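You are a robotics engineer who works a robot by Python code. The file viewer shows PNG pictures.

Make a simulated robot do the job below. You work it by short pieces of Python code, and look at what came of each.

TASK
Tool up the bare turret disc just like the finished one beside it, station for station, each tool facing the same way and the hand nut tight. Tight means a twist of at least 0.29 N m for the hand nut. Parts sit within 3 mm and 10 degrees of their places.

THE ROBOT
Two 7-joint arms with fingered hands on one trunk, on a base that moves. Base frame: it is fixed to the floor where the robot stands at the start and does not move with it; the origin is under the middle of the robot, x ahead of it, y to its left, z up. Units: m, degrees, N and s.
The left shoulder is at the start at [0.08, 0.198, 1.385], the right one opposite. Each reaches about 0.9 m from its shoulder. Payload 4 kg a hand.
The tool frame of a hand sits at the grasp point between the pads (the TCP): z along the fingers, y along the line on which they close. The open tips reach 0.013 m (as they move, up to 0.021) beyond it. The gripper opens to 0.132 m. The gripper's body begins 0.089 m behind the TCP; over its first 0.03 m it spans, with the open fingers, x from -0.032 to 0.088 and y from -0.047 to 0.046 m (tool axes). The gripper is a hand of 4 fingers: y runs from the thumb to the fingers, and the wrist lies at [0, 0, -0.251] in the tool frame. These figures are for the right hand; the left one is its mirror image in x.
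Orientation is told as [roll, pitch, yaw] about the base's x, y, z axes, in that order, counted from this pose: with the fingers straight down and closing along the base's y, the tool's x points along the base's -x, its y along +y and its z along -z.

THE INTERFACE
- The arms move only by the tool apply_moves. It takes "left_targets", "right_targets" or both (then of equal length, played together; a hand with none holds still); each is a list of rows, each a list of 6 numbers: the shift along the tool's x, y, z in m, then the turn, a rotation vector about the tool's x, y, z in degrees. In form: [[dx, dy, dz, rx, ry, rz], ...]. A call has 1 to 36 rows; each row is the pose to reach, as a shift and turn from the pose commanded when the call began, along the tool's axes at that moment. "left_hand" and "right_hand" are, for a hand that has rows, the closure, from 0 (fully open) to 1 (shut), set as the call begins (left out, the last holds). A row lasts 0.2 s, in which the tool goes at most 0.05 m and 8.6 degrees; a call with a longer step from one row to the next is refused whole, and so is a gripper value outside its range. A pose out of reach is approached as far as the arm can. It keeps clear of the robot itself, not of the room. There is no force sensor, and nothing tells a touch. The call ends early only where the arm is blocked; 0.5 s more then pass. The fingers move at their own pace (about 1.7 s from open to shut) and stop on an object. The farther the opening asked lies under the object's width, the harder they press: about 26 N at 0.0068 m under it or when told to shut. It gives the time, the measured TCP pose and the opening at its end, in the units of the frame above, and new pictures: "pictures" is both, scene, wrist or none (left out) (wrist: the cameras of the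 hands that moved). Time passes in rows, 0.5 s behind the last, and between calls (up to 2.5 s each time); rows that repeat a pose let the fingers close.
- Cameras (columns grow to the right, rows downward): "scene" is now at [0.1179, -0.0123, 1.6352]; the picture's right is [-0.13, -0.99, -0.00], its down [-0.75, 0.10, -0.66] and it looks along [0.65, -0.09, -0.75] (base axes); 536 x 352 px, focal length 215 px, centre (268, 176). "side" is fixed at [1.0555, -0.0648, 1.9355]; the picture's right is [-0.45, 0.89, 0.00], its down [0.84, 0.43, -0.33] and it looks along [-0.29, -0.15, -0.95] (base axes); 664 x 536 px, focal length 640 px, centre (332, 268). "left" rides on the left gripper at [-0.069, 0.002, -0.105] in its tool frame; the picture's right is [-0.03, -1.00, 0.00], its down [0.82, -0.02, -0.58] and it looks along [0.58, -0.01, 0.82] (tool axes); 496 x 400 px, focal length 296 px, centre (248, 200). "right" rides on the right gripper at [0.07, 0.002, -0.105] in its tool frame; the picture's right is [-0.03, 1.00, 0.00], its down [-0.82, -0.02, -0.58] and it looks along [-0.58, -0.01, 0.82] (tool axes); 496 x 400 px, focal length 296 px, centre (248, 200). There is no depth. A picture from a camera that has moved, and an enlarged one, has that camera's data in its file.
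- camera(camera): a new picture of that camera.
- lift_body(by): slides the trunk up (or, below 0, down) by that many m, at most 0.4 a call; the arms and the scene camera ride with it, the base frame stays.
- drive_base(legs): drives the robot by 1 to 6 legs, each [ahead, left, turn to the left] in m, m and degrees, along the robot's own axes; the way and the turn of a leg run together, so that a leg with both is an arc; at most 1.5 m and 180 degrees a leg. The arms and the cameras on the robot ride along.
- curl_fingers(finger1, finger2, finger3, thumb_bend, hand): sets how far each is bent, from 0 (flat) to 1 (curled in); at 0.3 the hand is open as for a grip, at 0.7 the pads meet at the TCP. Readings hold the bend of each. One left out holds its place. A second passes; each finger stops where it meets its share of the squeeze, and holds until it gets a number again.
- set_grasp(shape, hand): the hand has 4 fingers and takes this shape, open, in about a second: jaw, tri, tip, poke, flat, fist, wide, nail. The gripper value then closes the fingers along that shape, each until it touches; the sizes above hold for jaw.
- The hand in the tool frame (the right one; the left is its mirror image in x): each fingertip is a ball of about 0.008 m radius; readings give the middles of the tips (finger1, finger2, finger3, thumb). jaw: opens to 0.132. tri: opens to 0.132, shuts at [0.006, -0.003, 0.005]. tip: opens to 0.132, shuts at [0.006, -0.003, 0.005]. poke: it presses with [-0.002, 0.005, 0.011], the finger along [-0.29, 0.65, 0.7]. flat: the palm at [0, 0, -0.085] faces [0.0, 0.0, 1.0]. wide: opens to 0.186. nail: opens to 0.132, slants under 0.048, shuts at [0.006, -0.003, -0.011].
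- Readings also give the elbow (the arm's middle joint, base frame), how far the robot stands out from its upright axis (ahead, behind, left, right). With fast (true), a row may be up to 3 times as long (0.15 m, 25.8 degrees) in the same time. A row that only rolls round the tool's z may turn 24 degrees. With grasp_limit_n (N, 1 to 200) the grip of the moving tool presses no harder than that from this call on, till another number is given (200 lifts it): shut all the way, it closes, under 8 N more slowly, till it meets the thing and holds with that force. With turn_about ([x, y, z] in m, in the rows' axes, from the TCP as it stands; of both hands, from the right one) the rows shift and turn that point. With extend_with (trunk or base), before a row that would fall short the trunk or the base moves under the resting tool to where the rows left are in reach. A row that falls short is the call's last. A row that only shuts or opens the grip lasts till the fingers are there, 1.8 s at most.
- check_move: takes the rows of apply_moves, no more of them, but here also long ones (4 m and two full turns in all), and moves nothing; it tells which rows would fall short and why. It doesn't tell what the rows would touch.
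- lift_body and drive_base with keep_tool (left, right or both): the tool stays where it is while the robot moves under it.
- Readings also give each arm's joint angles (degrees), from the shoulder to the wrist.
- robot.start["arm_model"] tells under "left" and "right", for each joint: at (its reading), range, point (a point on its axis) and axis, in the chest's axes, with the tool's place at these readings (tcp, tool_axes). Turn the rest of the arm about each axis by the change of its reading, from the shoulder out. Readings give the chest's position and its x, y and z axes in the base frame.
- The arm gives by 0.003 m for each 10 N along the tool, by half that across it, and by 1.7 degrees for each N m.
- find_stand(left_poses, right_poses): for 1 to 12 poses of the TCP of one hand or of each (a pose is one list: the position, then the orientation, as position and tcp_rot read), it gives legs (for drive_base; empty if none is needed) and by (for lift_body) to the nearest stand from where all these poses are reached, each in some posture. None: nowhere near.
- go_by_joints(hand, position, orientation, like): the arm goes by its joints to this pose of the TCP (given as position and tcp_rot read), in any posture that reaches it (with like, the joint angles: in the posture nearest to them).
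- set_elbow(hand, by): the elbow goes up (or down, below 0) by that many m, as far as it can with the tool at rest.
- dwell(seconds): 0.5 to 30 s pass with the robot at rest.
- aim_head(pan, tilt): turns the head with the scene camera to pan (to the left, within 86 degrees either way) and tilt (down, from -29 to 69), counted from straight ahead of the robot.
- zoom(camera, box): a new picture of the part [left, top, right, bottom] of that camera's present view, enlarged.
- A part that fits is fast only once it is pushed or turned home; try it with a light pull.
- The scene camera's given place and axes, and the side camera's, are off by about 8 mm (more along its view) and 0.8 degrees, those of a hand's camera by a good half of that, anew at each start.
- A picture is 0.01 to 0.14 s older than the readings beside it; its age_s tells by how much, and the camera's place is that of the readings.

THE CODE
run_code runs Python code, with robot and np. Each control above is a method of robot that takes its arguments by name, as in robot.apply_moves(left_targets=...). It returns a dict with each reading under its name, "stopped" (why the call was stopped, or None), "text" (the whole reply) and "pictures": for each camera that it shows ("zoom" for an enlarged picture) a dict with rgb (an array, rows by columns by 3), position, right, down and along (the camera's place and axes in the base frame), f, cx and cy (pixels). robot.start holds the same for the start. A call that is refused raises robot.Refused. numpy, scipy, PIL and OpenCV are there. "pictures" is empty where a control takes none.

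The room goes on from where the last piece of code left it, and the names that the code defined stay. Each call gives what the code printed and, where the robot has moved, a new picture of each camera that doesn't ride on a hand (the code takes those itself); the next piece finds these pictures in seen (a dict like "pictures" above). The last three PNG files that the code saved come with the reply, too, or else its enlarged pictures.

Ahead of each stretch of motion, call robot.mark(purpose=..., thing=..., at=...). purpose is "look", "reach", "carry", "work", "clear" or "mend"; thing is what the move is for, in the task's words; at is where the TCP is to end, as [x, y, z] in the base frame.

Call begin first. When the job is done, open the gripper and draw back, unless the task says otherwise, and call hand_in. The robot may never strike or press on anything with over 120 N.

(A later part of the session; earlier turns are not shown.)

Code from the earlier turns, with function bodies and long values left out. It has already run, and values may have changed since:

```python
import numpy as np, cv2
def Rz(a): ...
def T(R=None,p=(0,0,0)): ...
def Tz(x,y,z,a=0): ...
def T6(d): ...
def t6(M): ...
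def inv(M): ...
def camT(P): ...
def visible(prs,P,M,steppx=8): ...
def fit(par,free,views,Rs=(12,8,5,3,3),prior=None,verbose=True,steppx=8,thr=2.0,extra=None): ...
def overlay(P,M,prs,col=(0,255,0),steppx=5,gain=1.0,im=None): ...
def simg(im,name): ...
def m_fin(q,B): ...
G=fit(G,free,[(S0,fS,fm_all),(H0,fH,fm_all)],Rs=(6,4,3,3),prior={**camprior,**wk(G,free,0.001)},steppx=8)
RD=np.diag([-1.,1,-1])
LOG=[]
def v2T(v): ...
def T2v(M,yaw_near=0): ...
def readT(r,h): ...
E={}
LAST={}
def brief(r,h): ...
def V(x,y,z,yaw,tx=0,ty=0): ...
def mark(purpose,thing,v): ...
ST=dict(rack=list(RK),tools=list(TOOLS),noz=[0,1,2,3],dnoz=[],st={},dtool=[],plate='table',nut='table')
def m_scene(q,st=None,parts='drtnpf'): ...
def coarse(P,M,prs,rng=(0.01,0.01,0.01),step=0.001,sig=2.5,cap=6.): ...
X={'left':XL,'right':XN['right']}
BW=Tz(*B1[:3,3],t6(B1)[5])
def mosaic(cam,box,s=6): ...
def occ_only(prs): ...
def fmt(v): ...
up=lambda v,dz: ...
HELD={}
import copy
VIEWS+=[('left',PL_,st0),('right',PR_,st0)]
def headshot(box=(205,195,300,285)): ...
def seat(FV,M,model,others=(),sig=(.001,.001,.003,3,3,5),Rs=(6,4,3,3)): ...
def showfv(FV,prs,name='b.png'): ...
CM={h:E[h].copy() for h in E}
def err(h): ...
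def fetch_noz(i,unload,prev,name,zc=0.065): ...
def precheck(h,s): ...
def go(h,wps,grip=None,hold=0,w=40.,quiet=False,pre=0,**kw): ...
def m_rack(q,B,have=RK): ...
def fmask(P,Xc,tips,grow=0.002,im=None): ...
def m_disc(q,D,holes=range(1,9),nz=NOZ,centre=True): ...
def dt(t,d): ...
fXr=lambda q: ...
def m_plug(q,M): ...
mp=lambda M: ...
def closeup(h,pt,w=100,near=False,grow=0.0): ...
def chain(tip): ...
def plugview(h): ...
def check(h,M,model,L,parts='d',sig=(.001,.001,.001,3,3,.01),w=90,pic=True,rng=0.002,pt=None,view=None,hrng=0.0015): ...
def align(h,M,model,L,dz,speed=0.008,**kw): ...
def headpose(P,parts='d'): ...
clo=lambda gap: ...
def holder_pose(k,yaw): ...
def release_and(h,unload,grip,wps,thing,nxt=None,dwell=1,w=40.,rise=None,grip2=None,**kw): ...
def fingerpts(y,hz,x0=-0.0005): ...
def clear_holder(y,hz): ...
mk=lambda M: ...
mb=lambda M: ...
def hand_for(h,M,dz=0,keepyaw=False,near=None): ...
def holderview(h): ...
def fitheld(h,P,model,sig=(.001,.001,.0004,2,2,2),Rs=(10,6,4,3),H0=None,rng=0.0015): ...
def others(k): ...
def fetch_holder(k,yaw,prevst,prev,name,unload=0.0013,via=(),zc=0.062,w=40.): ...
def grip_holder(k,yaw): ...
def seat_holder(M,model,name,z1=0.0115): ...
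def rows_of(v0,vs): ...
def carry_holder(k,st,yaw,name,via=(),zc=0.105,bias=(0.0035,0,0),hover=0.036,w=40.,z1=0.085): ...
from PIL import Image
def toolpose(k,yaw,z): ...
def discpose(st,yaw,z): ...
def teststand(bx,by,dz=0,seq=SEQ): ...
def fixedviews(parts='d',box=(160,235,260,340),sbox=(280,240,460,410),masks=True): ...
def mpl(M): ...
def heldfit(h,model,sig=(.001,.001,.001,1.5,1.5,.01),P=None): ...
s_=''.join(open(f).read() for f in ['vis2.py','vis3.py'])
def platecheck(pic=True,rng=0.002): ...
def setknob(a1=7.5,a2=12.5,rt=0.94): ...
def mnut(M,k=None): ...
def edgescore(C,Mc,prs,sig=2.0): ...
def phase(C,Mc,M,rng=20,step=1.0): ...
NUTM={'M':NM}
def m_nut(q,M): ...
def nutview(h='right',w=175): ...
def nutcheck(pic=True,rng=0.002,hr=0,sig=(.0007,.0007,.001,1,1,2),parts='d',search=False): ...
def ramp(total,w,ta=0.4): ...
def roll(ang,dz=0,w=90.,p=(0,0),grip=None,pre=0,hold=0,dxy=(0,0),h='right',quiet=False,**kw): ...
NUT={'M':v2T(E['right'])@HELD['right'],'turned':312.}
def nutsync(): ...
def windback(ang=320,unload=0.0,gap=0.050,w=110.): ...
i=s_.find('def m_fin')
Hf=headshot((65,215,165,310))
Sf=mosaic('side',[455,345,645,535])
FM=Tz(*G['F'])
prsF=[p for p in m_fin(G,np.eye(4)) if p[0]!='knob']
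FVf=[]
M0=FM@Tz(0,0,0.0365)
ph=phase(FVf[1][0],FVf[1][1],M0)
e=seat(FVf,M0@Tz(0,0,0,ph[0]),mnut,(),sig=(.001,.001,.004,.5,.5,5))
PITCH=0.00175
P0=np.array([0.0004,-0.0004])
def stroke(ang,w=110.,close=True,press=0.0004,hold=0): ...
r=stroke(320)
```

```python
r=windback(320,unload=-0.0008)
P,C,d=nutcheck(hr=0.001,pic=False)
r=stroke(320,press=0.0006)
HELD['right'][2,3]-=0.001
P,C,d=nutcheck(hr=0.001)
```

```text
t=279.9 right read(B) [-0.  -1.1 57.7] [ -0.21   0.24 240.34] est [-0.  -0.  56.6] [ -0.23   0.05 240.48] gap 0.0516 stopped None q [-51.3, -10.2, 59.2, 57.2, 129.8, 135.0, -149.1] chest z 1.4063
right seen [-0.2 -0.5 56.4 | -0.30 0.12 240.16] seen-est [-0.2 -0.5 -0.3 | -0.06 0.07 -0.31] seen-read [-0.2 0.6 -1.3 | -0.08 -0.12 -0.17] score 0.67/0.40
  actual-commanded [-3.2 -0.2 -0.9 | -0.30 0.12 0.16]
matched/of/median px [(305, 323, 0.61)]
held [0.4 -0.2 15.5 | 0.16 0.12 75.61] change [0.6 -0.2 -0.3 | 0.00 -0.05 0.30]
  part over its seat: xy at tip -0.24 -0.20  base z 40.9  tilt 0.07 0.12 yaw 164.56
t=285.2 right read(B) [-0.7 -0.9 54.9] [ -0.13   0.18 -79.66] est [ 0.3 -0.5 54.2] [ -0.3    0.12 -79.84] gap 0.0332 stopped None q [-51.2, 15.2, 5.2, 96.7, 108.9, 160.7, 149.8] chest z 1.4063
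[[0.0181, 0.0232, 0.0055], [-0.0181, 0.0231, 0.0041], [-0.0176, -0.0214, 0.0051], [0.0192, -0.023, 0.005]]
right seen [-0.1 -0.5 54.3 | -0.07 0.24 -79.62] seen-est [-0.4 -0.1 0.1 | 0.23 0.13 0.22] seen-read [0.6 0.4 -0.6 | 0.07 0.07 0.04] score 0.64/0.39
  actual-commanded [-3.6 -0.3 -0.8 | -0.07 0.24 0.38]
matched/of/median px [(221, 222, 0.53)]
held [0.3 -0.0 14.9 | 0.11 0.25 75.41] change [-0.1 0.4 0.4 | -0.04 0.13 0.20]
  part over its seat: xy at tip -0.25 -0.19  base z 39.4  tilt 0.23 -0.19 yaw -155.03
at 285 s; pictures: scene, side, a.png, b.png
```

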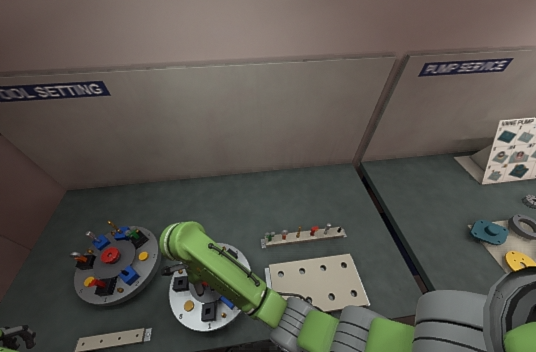

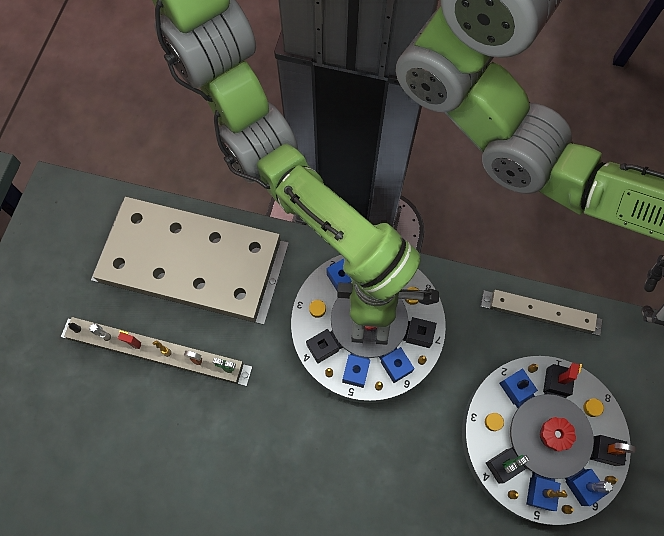

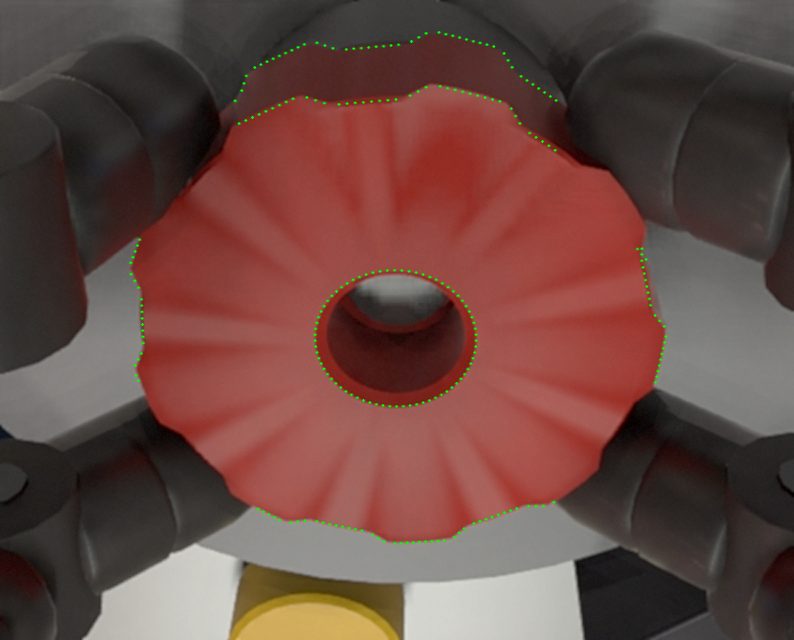

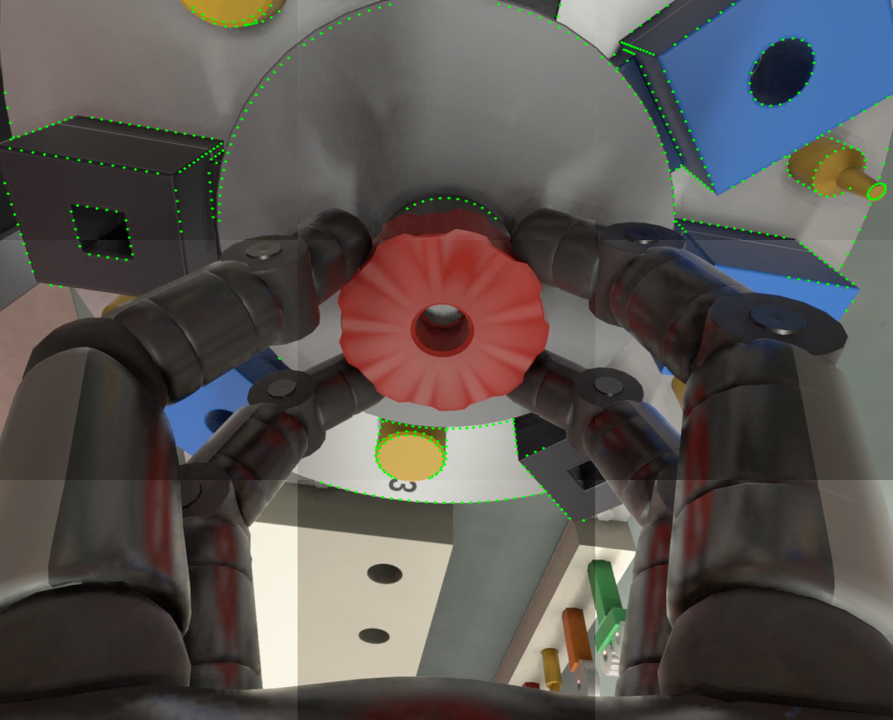

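```python
r=windback(320,unload=-0.0002)
P,C,d=nutcheck(hr=0.001,pic=False)
r=stroke(320,press=0.0006)
HELD['right'][2,3]-=0.0007
P,C,d=nutcheck(hr=0.001)
```

```text
t=290.2 right read(B) [-1.2 -0.7 56. ] [ -0.21   0.23 240.44] est [-0.   0.  55.2] [ -0.07   0.24 240.38] gap 0.0513 stopped None q [-51.4, -10.0, 59.1, 56.7, 130.0, 134.5, -148.9] chest z 1.4063
right seen [0.2 0.5 55.8 | -0.18 -0.02 239.70] seen-est [0.2 0.4 0.5 | -0.11 -0.26 -0.68] seen-read [1.4 1.1 -0.2 | 0.03 -0.25 -0.74] score 0.59/0.41
  actual-commanded [-3.4 0.2 -0.1 | -0.18 -0.02 -0.30]
matched/of/median px [(303, 318, 0.58)]
held [-0.6 -0.2 16.2 | 0.25 0.14 34.59] change [-0.3 -0.1 0.4 | -0.06 -0.07 0.82]
  part over its seat: xy at tip -0.20 -0.01  base z 39.5  tilt 0.05 -0.10 yaw -154.89
t=295.5 right read(B) [-1.7 -1.1 52.9] [ -0.17   0.37 -79.46] est [ 0.3 -0.3 53.6] [ -0.18  -0.02 -80.3 ] gap 0.0332 stopped None q [-51.2, 14.9, 5.7, 96.1, 109.9, 159.7, 150.7] chest z 1.4063
[[0.0181, 0.0226, 0.0039], [-0.0181, 0.0231, 0.0036], [-0.0176, -0.0225, 0.0041], [0.0195, -0.023, 0.0042]]
right seen [-0.1 0.1 52.7 | -0.15 0.32 -79.52] seen-est [-0.4 0.4 -0.9 | 0.03 0.34 0.78] seen-read [1.5 1.2 -0.1 | 0.02 -0.05 -0.06] score 0.65/0.39
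  actual-commanded [-3.8 0.6 -1.0 | -0.15 0.32 0.48]
matched/of/median px [(226, 227, 0.54)]
held [-0.2 -0.0 14.8 | -0.00 0.27 35.44] change [-0.6 0.4 -0.7 | 0.20 0.20 -0.84]
  part over its seat: xy at tip -0.22 -0.16  base z 37.9  tilt 0.29 -0.12 yaw -114.96
at 296 s; pictures: scene, side, a.png, b.png
```

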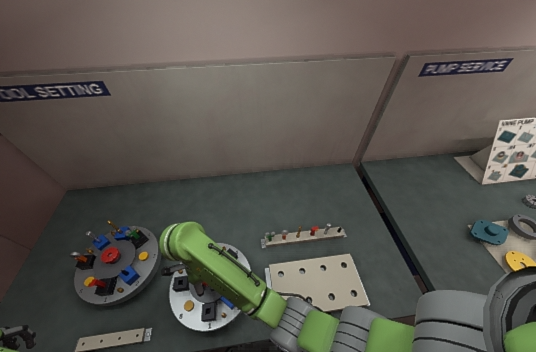

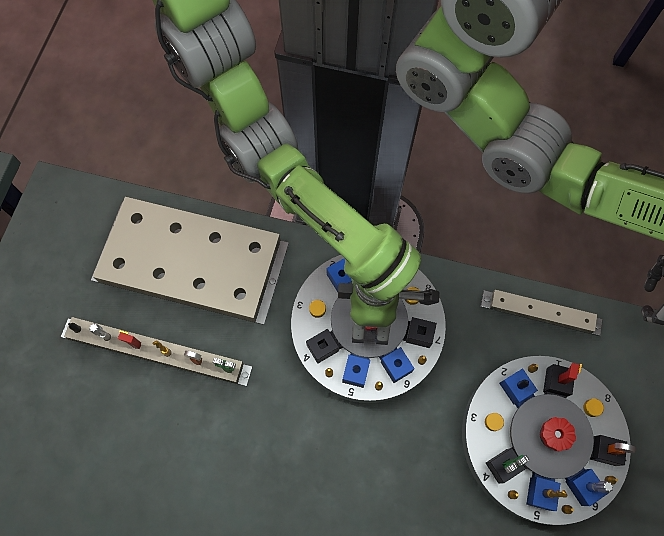

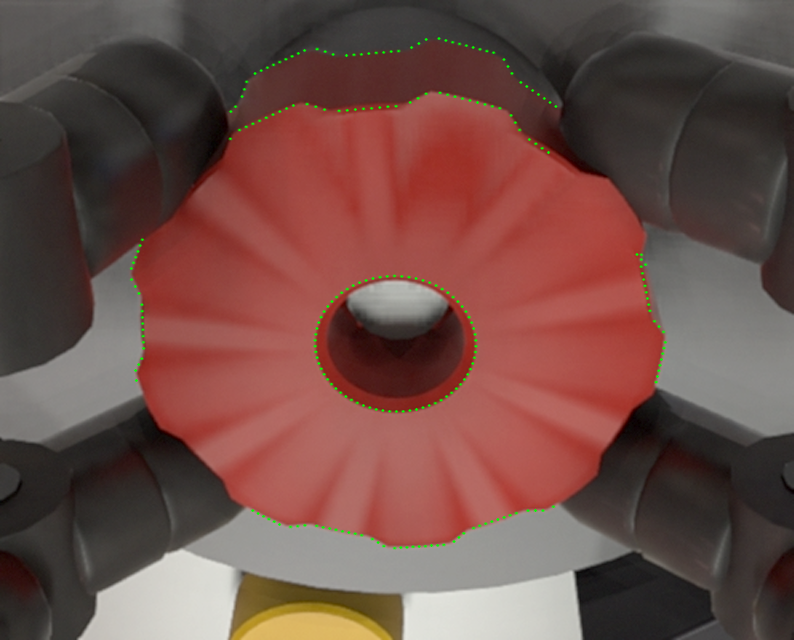

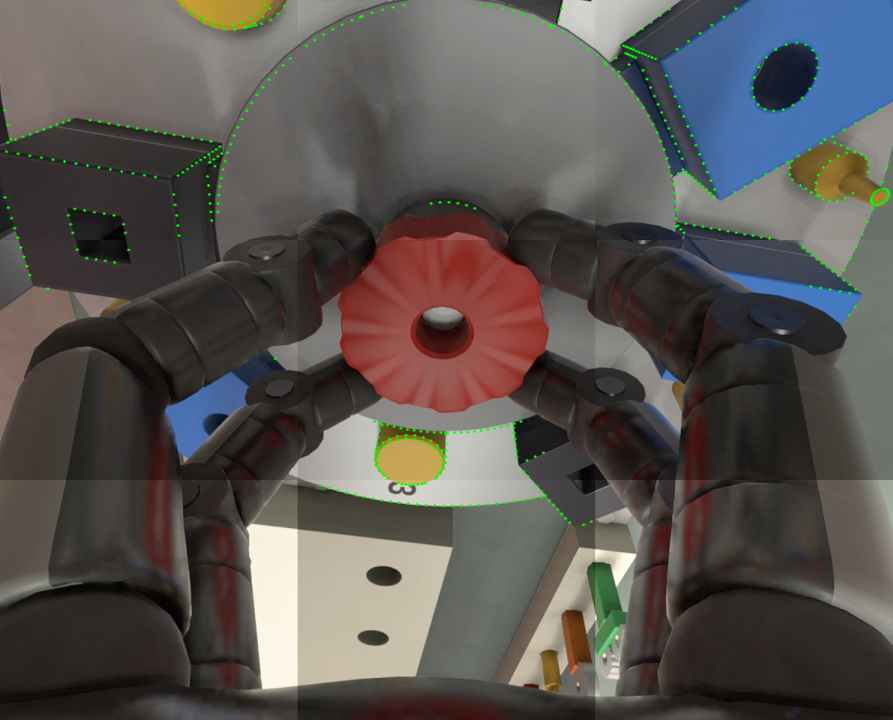

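```python
r=windback(280,unload=-0.0004)
P,C,d=nutcheck(hr=0.001,pic=False)
def relyaw(): return t6(HELD['right']@T(RD))[5]
def nutyaw():
    c=v2T(E['right'])@HELD['right'];return np.degrees(np.arctan2(c[1,0],c[0,0]))
y0=relyaw()
r=stroke(135,w=90.,press=0.0006)
HELD['right'][2,3]-=0.0007
P,C,d=nutcheck(hr=0.001)
def lags():
    rd=T2v(inv(BW)@readT(LAST['r'],'right'),CM['right'][5])
    print('LAG cmd yaw %.2f  wrist lag read %.2f seen %.2f  nut in hand %.2f  nut yaw %.2f'%(CM['right'][5],rd[5]-CM['right'][5],E['right'][5]-CM['right'][5],relyaw()-y0,nutyaw()));return rd[5]-CM['right'][5],relyaw()-y0
lags()
```

```text
t=300.1 right read(B) [-1.4 -1.6 53.3] [  0.15   0.16 200.24] est [ 0.   0.  53.7] [ -0.15   0.32 200.48] gap 0.0518 stopped None q [-51.1, -7.6, 52.4, 62.9, 128.1, 137.6, -111.1] chest z 1.4063
right seen [0.8 -0.5 53.3 | 0.10 0.12 199.63] seen-est [0.8 -0.6 -0.4 | 0.25 -0.20 -0.85] seen-read [2.2 1.1 0.1 | -0.05 -0.04 -0.61] score 0.57/0.40
  actual-commanded [-3.0 0.0 -1.0 | 0.10 0.12 -0.37]
matched/of/median px [(287, 315, 0.53)]
held [-0.6 -0.9 15.3 | 0.16 0.34 -45.33] change [-0.4 -0.9 -0.5 | 0.06 0.11 0.77]
  part over its seat: xy at tip -0.12 0.10  base z 38.0  tilt -0.02 -0.44 yaw -115.04
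t=304.0 right read(B) [-0.8 -0.  52.7] [-0.13 -0.05 65.34] est [-0.3  0.6 52.1] [ 0.1   0.12 64.63] gap 0.0337 stopped None q [-51.4, 2.8, 29.8, 80.6, 119.0, 148.9, 15.3] chest z 1.4063
[[0.0177, 0.0234, 0.0049], [-0.0186, 0.0225, 0.0038], [-0.0184, -0.0225, 0.0054], [0.0191, -0.0219, 0.0041]]
right seen [-0.6 0.4 52.1 | -0.23 0.00 65.31] seen-est [-0.3 -0.2 0.0 | -0.33 -0.12 0.68] seen-read [0.2 0.4 -0.5 | -0.10 0.05 -0.03] score 0.62/0.37
  actual-commanded [-3.3 -0.2 -0.9 | -0.23 0.00 0.31]
matched/of/median px [(209, 222, 0.57)]
held [-0.2 -0.5 14.8 | -0.06 0.11 -43.89] change [-0.6 -0.1 0.2 | 0.12 -0.29 -1.44]
  part over its seat: xy at tip -0.03 0.29  base z 37.3  tilt 0.06 0.34 yaw 109.21
LAG cmd yaw 65.00  wrist lag read 0.34 seen 0.31  nut in hand 1.44  nut yaw 109.21
at 304 s; pictures: scene, side, a.png, b.png
```

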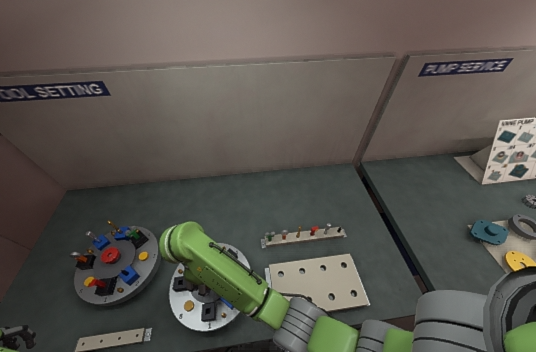

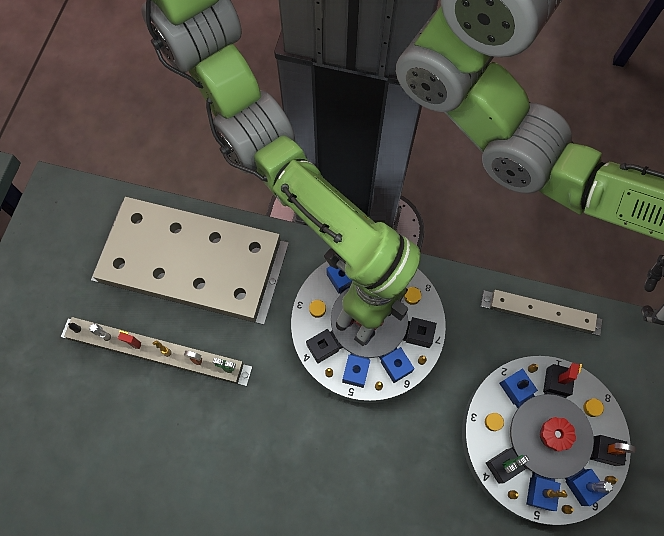

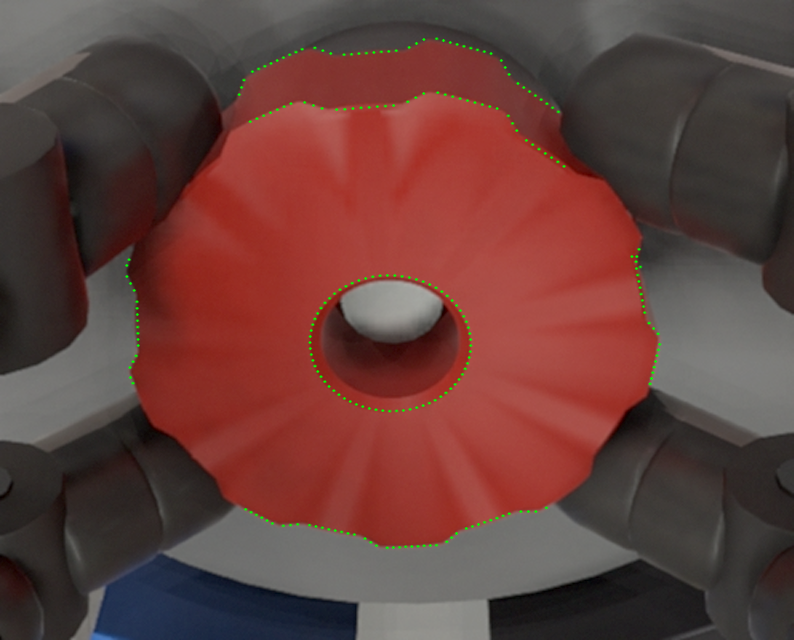

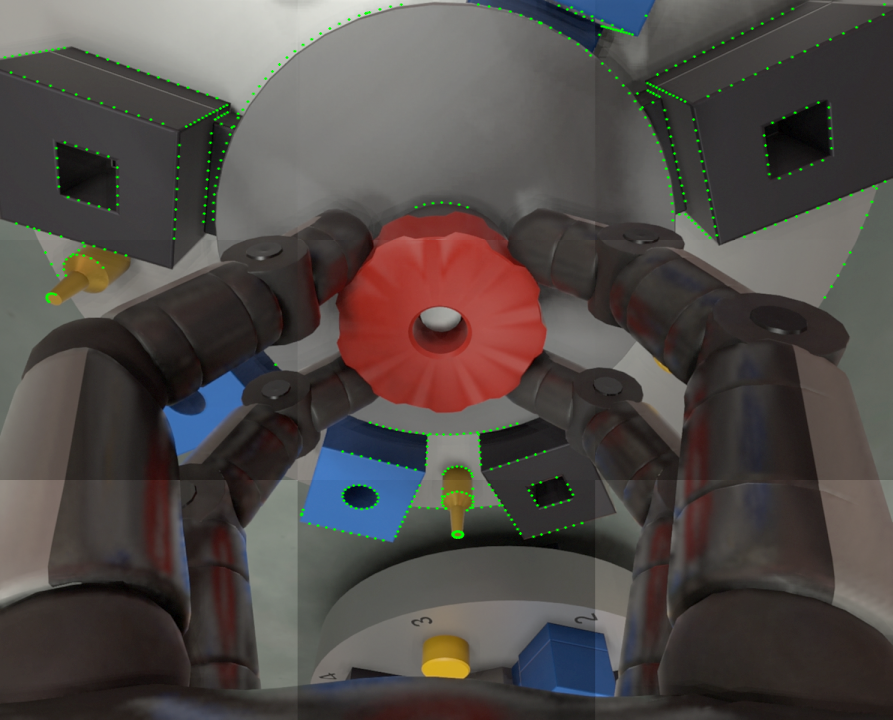

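```python
y0=relyaw()
for a in (30,15,15,15):
    r=stroke(a,w=35.,close=False,press=0)
    P,C,d=nutcheck(pic=True,search=True);l,s=lags()
    if l>0.9 or s<-1.5: break
```

```text
t=305.9 right read(B) [-0.6  0.1 52.4] [-0.02 -0.14 35.44] est [-0.5  0.7 52. ] [-0.23  0.   35.31] gap 0.0337 stopped None q [-51.5, 5.4, 24.5, 84.3, 117.2, 151.1, 43.4] chest z 1.4066
[[0.0177, 0.0234, 0.0049], [-0.0186, 0.0225, 0.0038], [-0.0184, -0.0225, 0.0054], [0.0191, -0.0219, 0.0041]]
right seen [-0.4 0.5 51.8 | -0.07 -0.06 35.40] seen-est [0.1 -0.2 -0.2 | 0.16 -0.06 0.09] seen-read [0.1 0.4 -0.6 | -0.04 0.08 -0.04] score 0.68/0.42
  actual-commanded [-3.2 -0.4 -1.1 | -0.07 -0.06 0.40]
  phase step 1 score 7.7/6.1
matched/of/median px [(202, 221, 0.57)]
held [-0.3 -0.6 14.8 | 0.06 0.14 -43.78] change [-0.1 -0.1 -0.0 | -0.10 0.06 -1.11]
  part over its seat: xy at tip 0.19 0.16  base z 37.0  tilt -0.03 0.21 yaw 79.18
LAG cmd yaw 35.00  wrist lag read 0.44 seen 0.40  nut in hand 0.11  nut yaw 79.18
t=307.4 right read(B) [-0.5  0.1 52.2] [-0.11  0.28 20.54] est [-0.3  0.7 51.7] [-0.07 -0.06 20.4 ] gap 0.034 stopped None q [-51.3, 6.7, 21.9, 85.8, 116.2, 152.5, 57.2] chest z 1.4066
[[0.0176, 0.0221, 0.0039], [-0.0186, 0.0225, 0.0038], [-0.0179, -0.0231, 0.0042], [0.0191, -0.0219, 0.0041]]
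right seen [-0.2 0.6 51.6 | -0.03 0.26 20.53] seen-est [0.1 -0.1 -0.1 | 0.03 0.32 0.13] seen-read [0.2 0.5 -0.6 | 0.07 -0.02 -0.01] score 0.70/0.43
  actual-commanded [-3.1 -0.4 -1.2 | -0.03 0.26 0.53]
  phase step 1 score 7.2/5.6
matched/of/median px [(198, 215, 0.57)]
held [-0.4 -0.7 14.8 | 0.17 -0.07 -43.68] change [-0.1 -0.0 -0.0 | -0.18 -0.14 -1.10]
  part over its seat: xy at tip 0.27 0.08  base z 36.8  tilt 0.10 0.11 yaw 64.21
LAG cmd yaw 20.00  wrist lag read 0.54 seen 0.53  nut in hand 0.21  nut yaw 64.21
t=308.9 right read(B) [-0.1 -0.6 51.5] [-0.33  0.27  5.14] est [-0.1  0.7 51.5] [-0.03  0.26  5.53] gap 0.0338 stopped None q [-51.4, 8.2, 19.4, 87.2, 115.0, 153.9, 71.3] chest z 1.4066
[[0.0176, 0.0221, 0.0039], [-0.0186, 0.0225, 0.0038], [-0.0179, -0.0231, 0.0042], [0.0191, -0.0219, 0.0041]]
right seen [-0.2 0.8 51.5 | -0.13 0.37 5.43] seen-est [-0.1 0.0 -0.1 | -0.09 0.11 -0.09] seen-read [-0.0 1.3 -0.0 | 0.20 0.10 0.29] score 0.64/0.42
  actual-commanded [-3.2 -0.4 -1.3 | -0.13 0.37 0.43]
  phase step 0 score 7.4/5.8
matched/of/median px [(190, 216, 0.52)]
held [-0.4 -0.7 14.5 | -0.02 -0.13 -44.02] change [-0.0 -0.0 -0.2 | 0.15 -0.13 0.34]
  part over its seat: xy at tip 0.16 0.09  base z 36.9  tilt 0.26 0.05 yaw 49.45
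LAG cmd yaw 5.00  wrist lag read 0.14 seen 0.43  nut in hand -0.12  nut yaw 49.45
t=310.4 right read(B) [-0.1 -0.7 51.5] [-0.2   0.03 -9.36] est [-0.   0.8 51.4] [-0.13  0.37 -9.57] gap 0.0339 stopped None q [-51.5, 9.4, 16.8, 89.0, 114.3, 154.5, 85.2] chest z 1.4066
[[0.0176, 0.0221, 0.0039], [-0.0186, 0.0225, 0.0038], [-0.0179, -0.0231, 0.0042], [0.0191, -0.0219, 0.0041]]
right seen [-0.1 0.7 51.6 | -0.18 -0.03 -9.23] seen-est [-0.1 -0.2 0.2 | -0.06 -0.41 0.33] seen-read [-0.0 1.4 0.1 | 0.01 -0.06 0.13] score 0.65/0.40
  actual-commanded [-3.3 -0.6 -1.1 | -0.18 -0.03 0.77]
  phase step 0 score 7.5/5.7
matched/of/median px [(188, 215, 0.53)]
held [-0.4 -0.6 14.7 | -0.23 0.14 -44.29] change [-0.0 0.1 0.2 | 0.30 0.17 0.28]
  part over its seat: xy at tip 0.23 -0.03  base z 36.9  tilt 0.16 -0.00 yaw 35.06
LAG cmd yaw -10.00  wrist lag read 0.64 seen 0.77  nut in hand -0.40  nut yaw 35.06
at 310 s; pictures: scene, side, a.png, b.png
```

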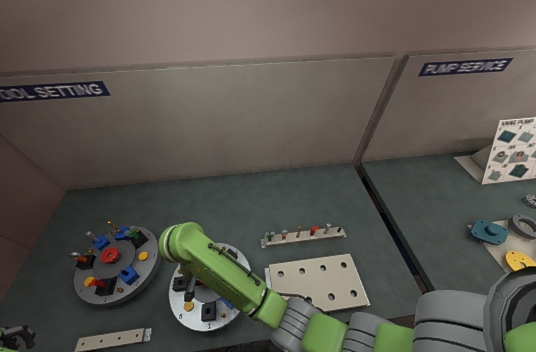

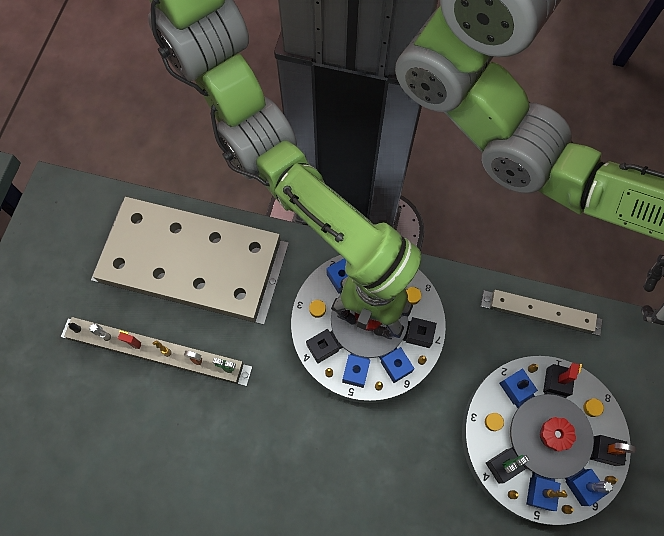

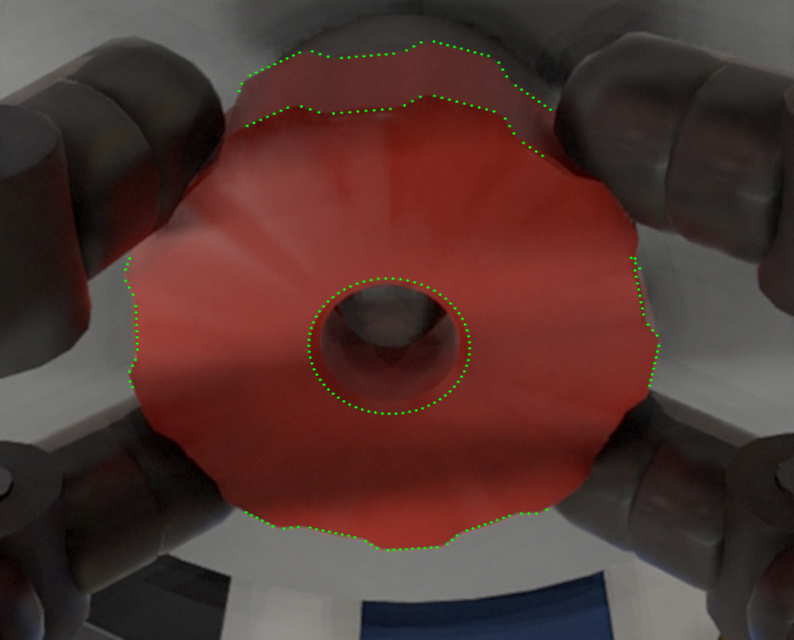

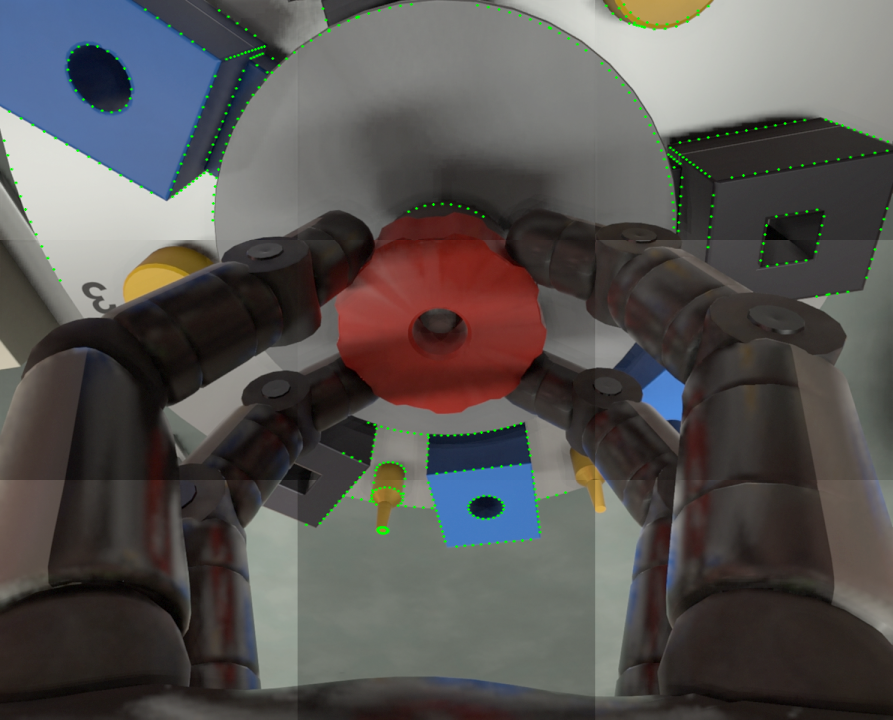

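```python
for a in (15,15,15,15):
    r=stroke(a,w=35.,close=False,press=0)
    P,C,d=nutcheck(pic=True,search=True);l,s=lags()
    if E['right'][5]-CM['right'][5]>1.35 or s<-3: break
print([l for l in r['text'].split('\n') if 'allow' in l])
```

```text
t=311.9 right read(B) [ 0.2 -0.7 51.5] [ -0.27   0.12 -24.46] est [ 0.1  0.7 51.5] [ -0.18  -0.03 -24.23] gap 0.0342 stopped None q [-51.4, 10.7, 14.2, 90.5, 113.4, 155.6, 99.4] chest z 1.4067
[[0.0176, 0.0221, 0.0039], [-0.0186, 0.0225, 0.0038], [-0.0179, -0.0231, 0.0042], [0.0191, -0.0219, 0.0041]]
right seen [0.1 0.8 51.5 | -0.25 0.16 -24.43] seen-est [-0.0 0.0 0.0 | -0.06 0.19 -0.20] seen-read [-0.1 1.4 0.1 | 0.03 0.04 0.03] score 0.66/0.40
  actual-commanded [-3.3 -0.5 -1.1 | -0.25 0.16 0.57]
  phase step 0 score 7.2/5.5
matched/of/median px [(206, 215, 0.55)]
held [-0.4 -0.6 14.6 | -0.23 -0.12 -44.64] change [0.0 -0.0 -0.1 | -0.09 -0.24 0.34]
  part over its seat: xy at tip 0.14 -0.05  base z 36.9  tilt 0.03 0.02 yaw 20.20
LAG cmd yaw -25.00  wrist lag read 0.54 seen 0.57  nut in hand -0.74  nut yaw 20.20
t=313.4 right read(B) [ 0.3 -0.8 51.4] [ -0.31   0.25 -39.06] est [ 0.3  0.8 51.4] [ -0.25   0.16 -39.43] gap 0.0343 stopped None q [-51.4, 12.0, 11.9, 91.8, 112.5, 156.6, 113.2] chest z 1.4067
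[[0.0176, 0.0221, 0.0039], [-0.0186, 0.0225, 0.0038], [-0.0179, -0.0231, 0.0042], [0.0191, -0.0219, 0.0041]]
right seen [0.3 0.6 51.3 | -0.21 0.24 -39.11] seen-est [0.0 -0.1 -0.1 | 0.04 0.08 0.32] seen-read [-0.1 1.4 -0.0 | 0.10 -0.02 -0.05] score 0.64/0.37
  actual-commanded [-3.3 -0.7 -1.2 | -0.21 0.24 0.89]
  phase step 0 score 7.8/6.1
matched/of/median px [(206, 214, 0.53)]
held [-0.3 -0.7 14.5 | -0.42 -0.01 -45.61] change [0.1 -0.0 -0.1 | 0.21 0.04 0.98]
  part over its seat: xy at tip 0.05 -0.14  base z 36.8  tilt 0.12 -0.18 yaw 6.50
LAG cmd yaw -40.00  wrist lag read 0.94 seen 0.89  nut in hand -1.72  nut yaw 6.50
t=314.9 right read(B) [ 0.1 -0.8 51.4] [ -0.28   0.04 -53.36] est [ 0.5  0.6 51.3] [ -0.21   0.24 -54.11] gap 0.0345 stopped None q [-51.5, 13.1, 9.6, 93.3, 111.8, 157.2, 127.1] chest z 1.4067
[[0.0176, 0.0221, 0.0039], [-0.0186, 0.0225, 0.0038], [-0.0179, -0.0231, 0.0042], [0.0176, -0.0229, 0.0044]]
right seen [0.0 0.6 51.3 | -0.19 0.02 -53.44] seen-est [-0.4 0.1 0.1 | 0.02 -0.22 0.67] seen-read [-0.1 1.4 -0.0 | 0.09 -0.02 -0.08] score 0.66/0.37
  actual-commanded [-3.7 -0.6 -1.1 | -0.19 0.02 1.56]
  phase step 3 score 7.8/6.2
matched/of/median px [(212, 212, 0.57)]
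held [-0.6 -0.6 14.5 | -0.32 0.42 -49.22] change [-0.2 0.1 -0.0 | 0.09 0.42 0.61]
  part over its seat: xy at tip -0.08 -0.20  base z 36.8  tilt 0.22 -0.28 yaw -4.22
LAG cmd yaw -55.00  wrist lag read 1.64 seen 1.56  nut in hand -5.33  nut yaw -4.22
["right joints allow a turn about the tool's z of: [40.0, -320.0]"]
at 315 s; pictures: scene, side, a.png, b.png
```

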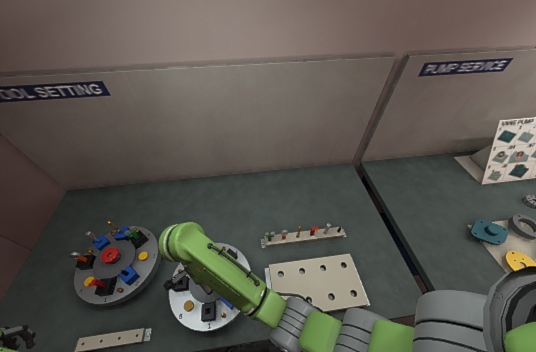

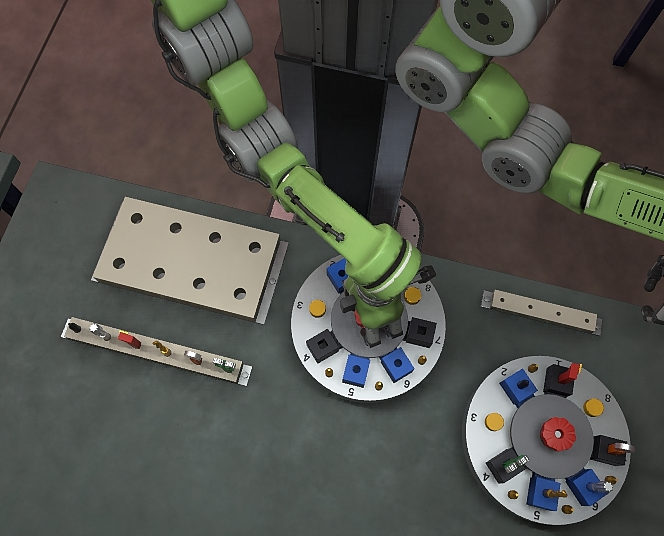

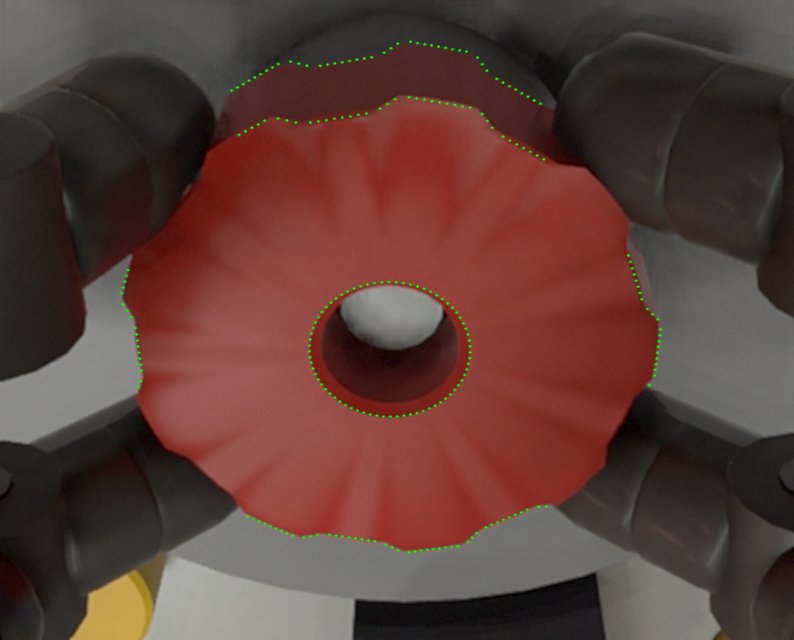

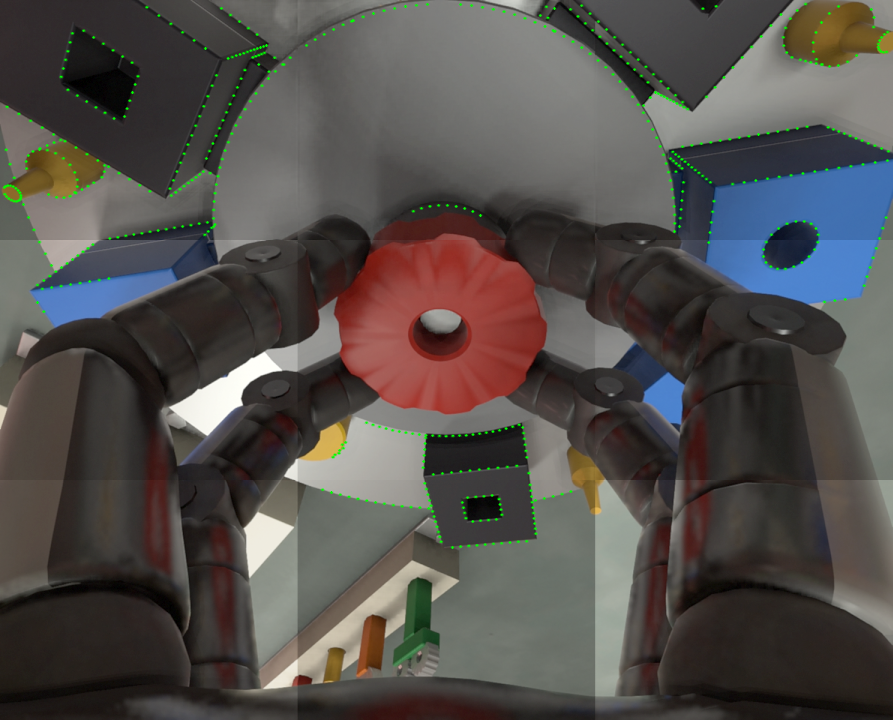

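```python
NUT['M']=v2T(E['right'])@HELD['right'];lag1=E['right'][5]-CM['right'][5];rd1=T2v(inv(BW)@readT(LAST['r'],'right'),CM['right'][5])[5];n1=nutyaw()
mark('clear','hand nut',up(E['right'],0.04))
r=go('right',[],grip=clo(0.050),hold=2,quiet=True)
E['right'][5]-=1.2;nutsync()
P,C,d=nutcheck(hr=0.001,search=True);lags()
rd2=T2v(inv(BW)@readT(LAST['r'],'right'),CM['right'][5])[5]
print('wrist sprang on by %.2f (seen) %.2f (read) deg -> %.2f N m; nut moved %.2f deg'%(lag1-(E['right'][5]-CM['right'][5]),rd1-rd2,(rd1-rd2)/1.7,nutyaw()-n1))
```

```text
right seen [-0.0 1.5 51.3 | -0.26 -0.00 -54.79] seen-est [-0.1 0.9 -0.1 | -0.07 -0.02 -0.15] seen-read [0.4 0.4 0.3 | 0.10 0.01 0.07] score 0.66/0.38
  actual-commanded [-3.8 0.3 -1.2 | -0.26 -0.00 0.21]
  phase step 1 score 6.4/5.4
matched/of/median px [(314, 314, 0.59)]
held [-1.3 -1.0 14.3 | -0.05 0.46 -51.16] change [-0.7 -0.5 -0.2 | -0.21 0.15 -0.26]
  part over its seat: xy at tip -0.16 -0.19  base z 37.0  tilt 0.36 0.00 yaw -3.63
LAG cmd yaw -55.00  wrist lag read 0.14 seen 0.21  nut in hand -7.26  nut yaw -3.63
wrist sprang on by 1.35 (seen) 1.50 (read) deg -> 0.88 N m; nut moved 0.59 deg
at 316 s; pictures: scene, side, a.png, b.png
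```

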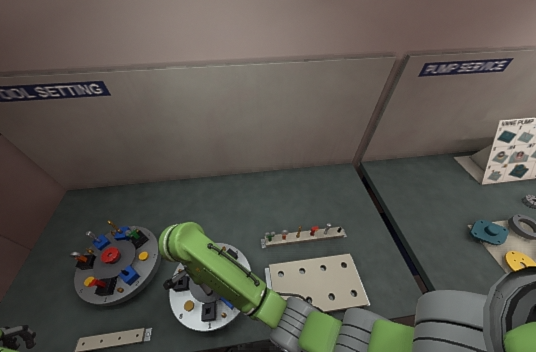

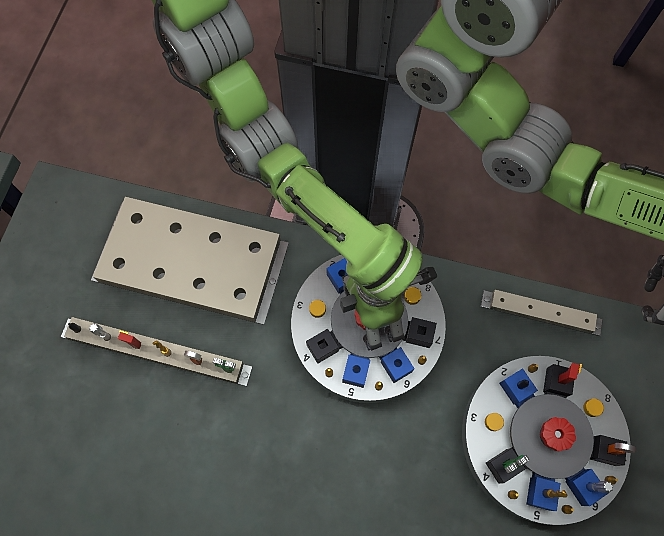

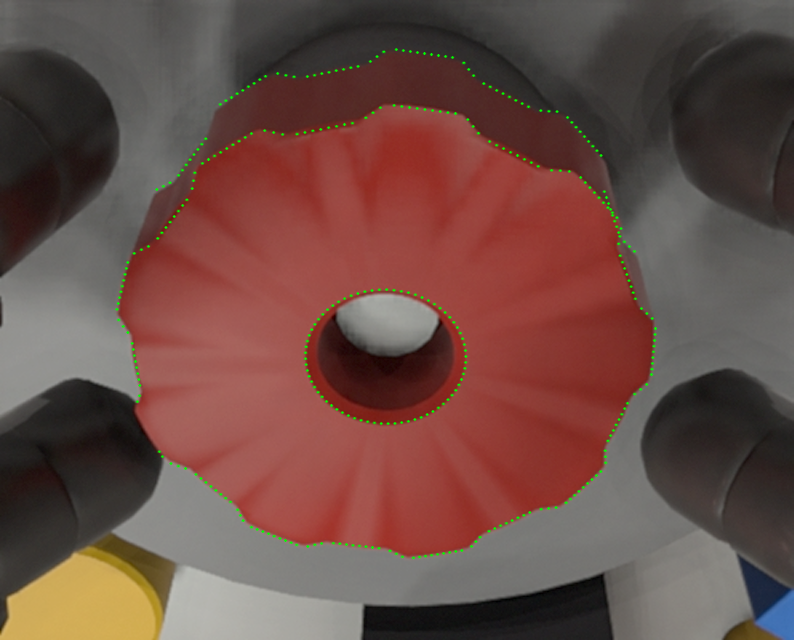

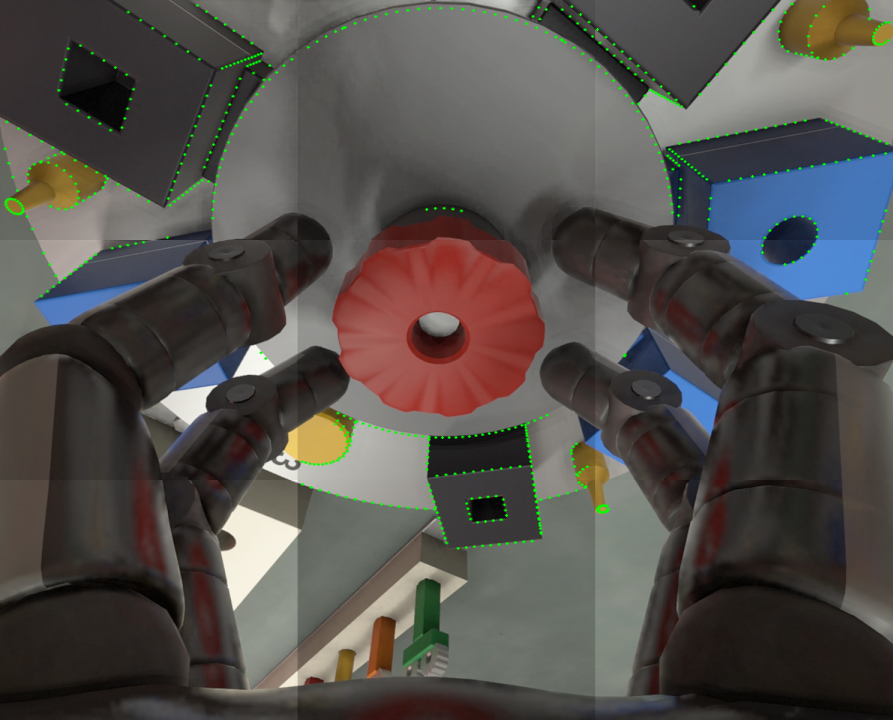

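```python
ST['nut']='disc';NUTM['ph']=-3.6;G['Fnz']=0.037
prsT=m_scene(G,parts='t')
cand=[]
for i,(h,Pv,st) in enumerate(VIEWS):
    if h!='right': continue
    n=len(visible(prsT[1:]+occ_only(prsT[:1]),Pv,Pv['A']@X[h],8)[0])
    if n>40: cand.append((i,n,fmt(T2v(Pv['A']))))
for c in cand: print(c)
Ht=headshot((160,215,355,340));Mht=headpose(Ht,'d')
St=mosaic('side',[50,300,270,400]);St['mask']=St['seam'];Mst=inv(Tz(*G['D']))@camT(St)@T6(G['dS'])
a=overlay(Ht,Mht,m_scene(G,parts='dt'),gain=1.3);simg(a[:300,600:],'a.png') if False else Image.fromarray(a[:330,560:]).resize((1830,990),Image.BICUBIC).save('a.png')
Image.fromarray(overlay(St,Mst,prsT,gain=1.2)).save('b.png')
```

```text
(1, 243, '[-99.5 -277.9 85.9 | -0.42 -0.37 0.35]')
(34, 76, '[-1.0 -454.3 4.7 | -0.20 0.11 0.23]')
(35, 66, '[0.2 -453.7 -8.5 | 0.35 0.07 -0.04]')
(39, 81, '[-91.3 -379.6 23.2 | 0.04 0.10 0.20]')
(40, 44, '[-90.4 -378.8 11.4 | 0.04 0.22 0.19]')
(46, 163, '[-2.4 -379.3 22.1 | 0.10 0.19 0.27]')
(47, 150, '[0.2 -378.8 10.7 | 0.07 0.22 0.28]')
(48, 131, '[-0.1 -379.3 9.4 | 0.24 0.30 0.32]')
(52, 92, '[-92.3 -304.9 23.5 | 0.02 0.22 0.31]')
(53, 50, '[-90.5 -305.1 9.1 | 0.01 0.25 -0.22]')
(54, 46, '[-90.3 -304.6 9.0 | 0.11 0.31 -0.16]')
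(66, 173, '[-2.7 -303.4 23.0 | -0.19 0.11 0.31]')
(67, 170, '[-0.3 -304.6 10.3 | -0.23 0.12 -0.14]')
(68, 153, '[0.1 -304.6 8.9 | -0.25 0.10 -0.13]')
(92, 45, '[0.4 -1.2 57.8 | 0.08 0.18 -79.88]')
(94, 50, '[0.3 -0.3 55.6 | -0.23 0.05 -79.52]')
(96, 43, '[-0.1 -0.5 54.3 | -0.07 0.24 -79.62]')
(106, 82, '[0.3 0.6 51.3 | -0.21 0.24 -39.11]')
(107, 114, '[0.0 0.6 51.3 | -0.19 0.02 -53.44]')
(108, 113, '[-0.0 1.5 51.3 | -0.26 -0.00 -54.79]')
matched/of/median px [(638, 1141, 0.43)]
at 316 s; pictures: a.png, b.png
```

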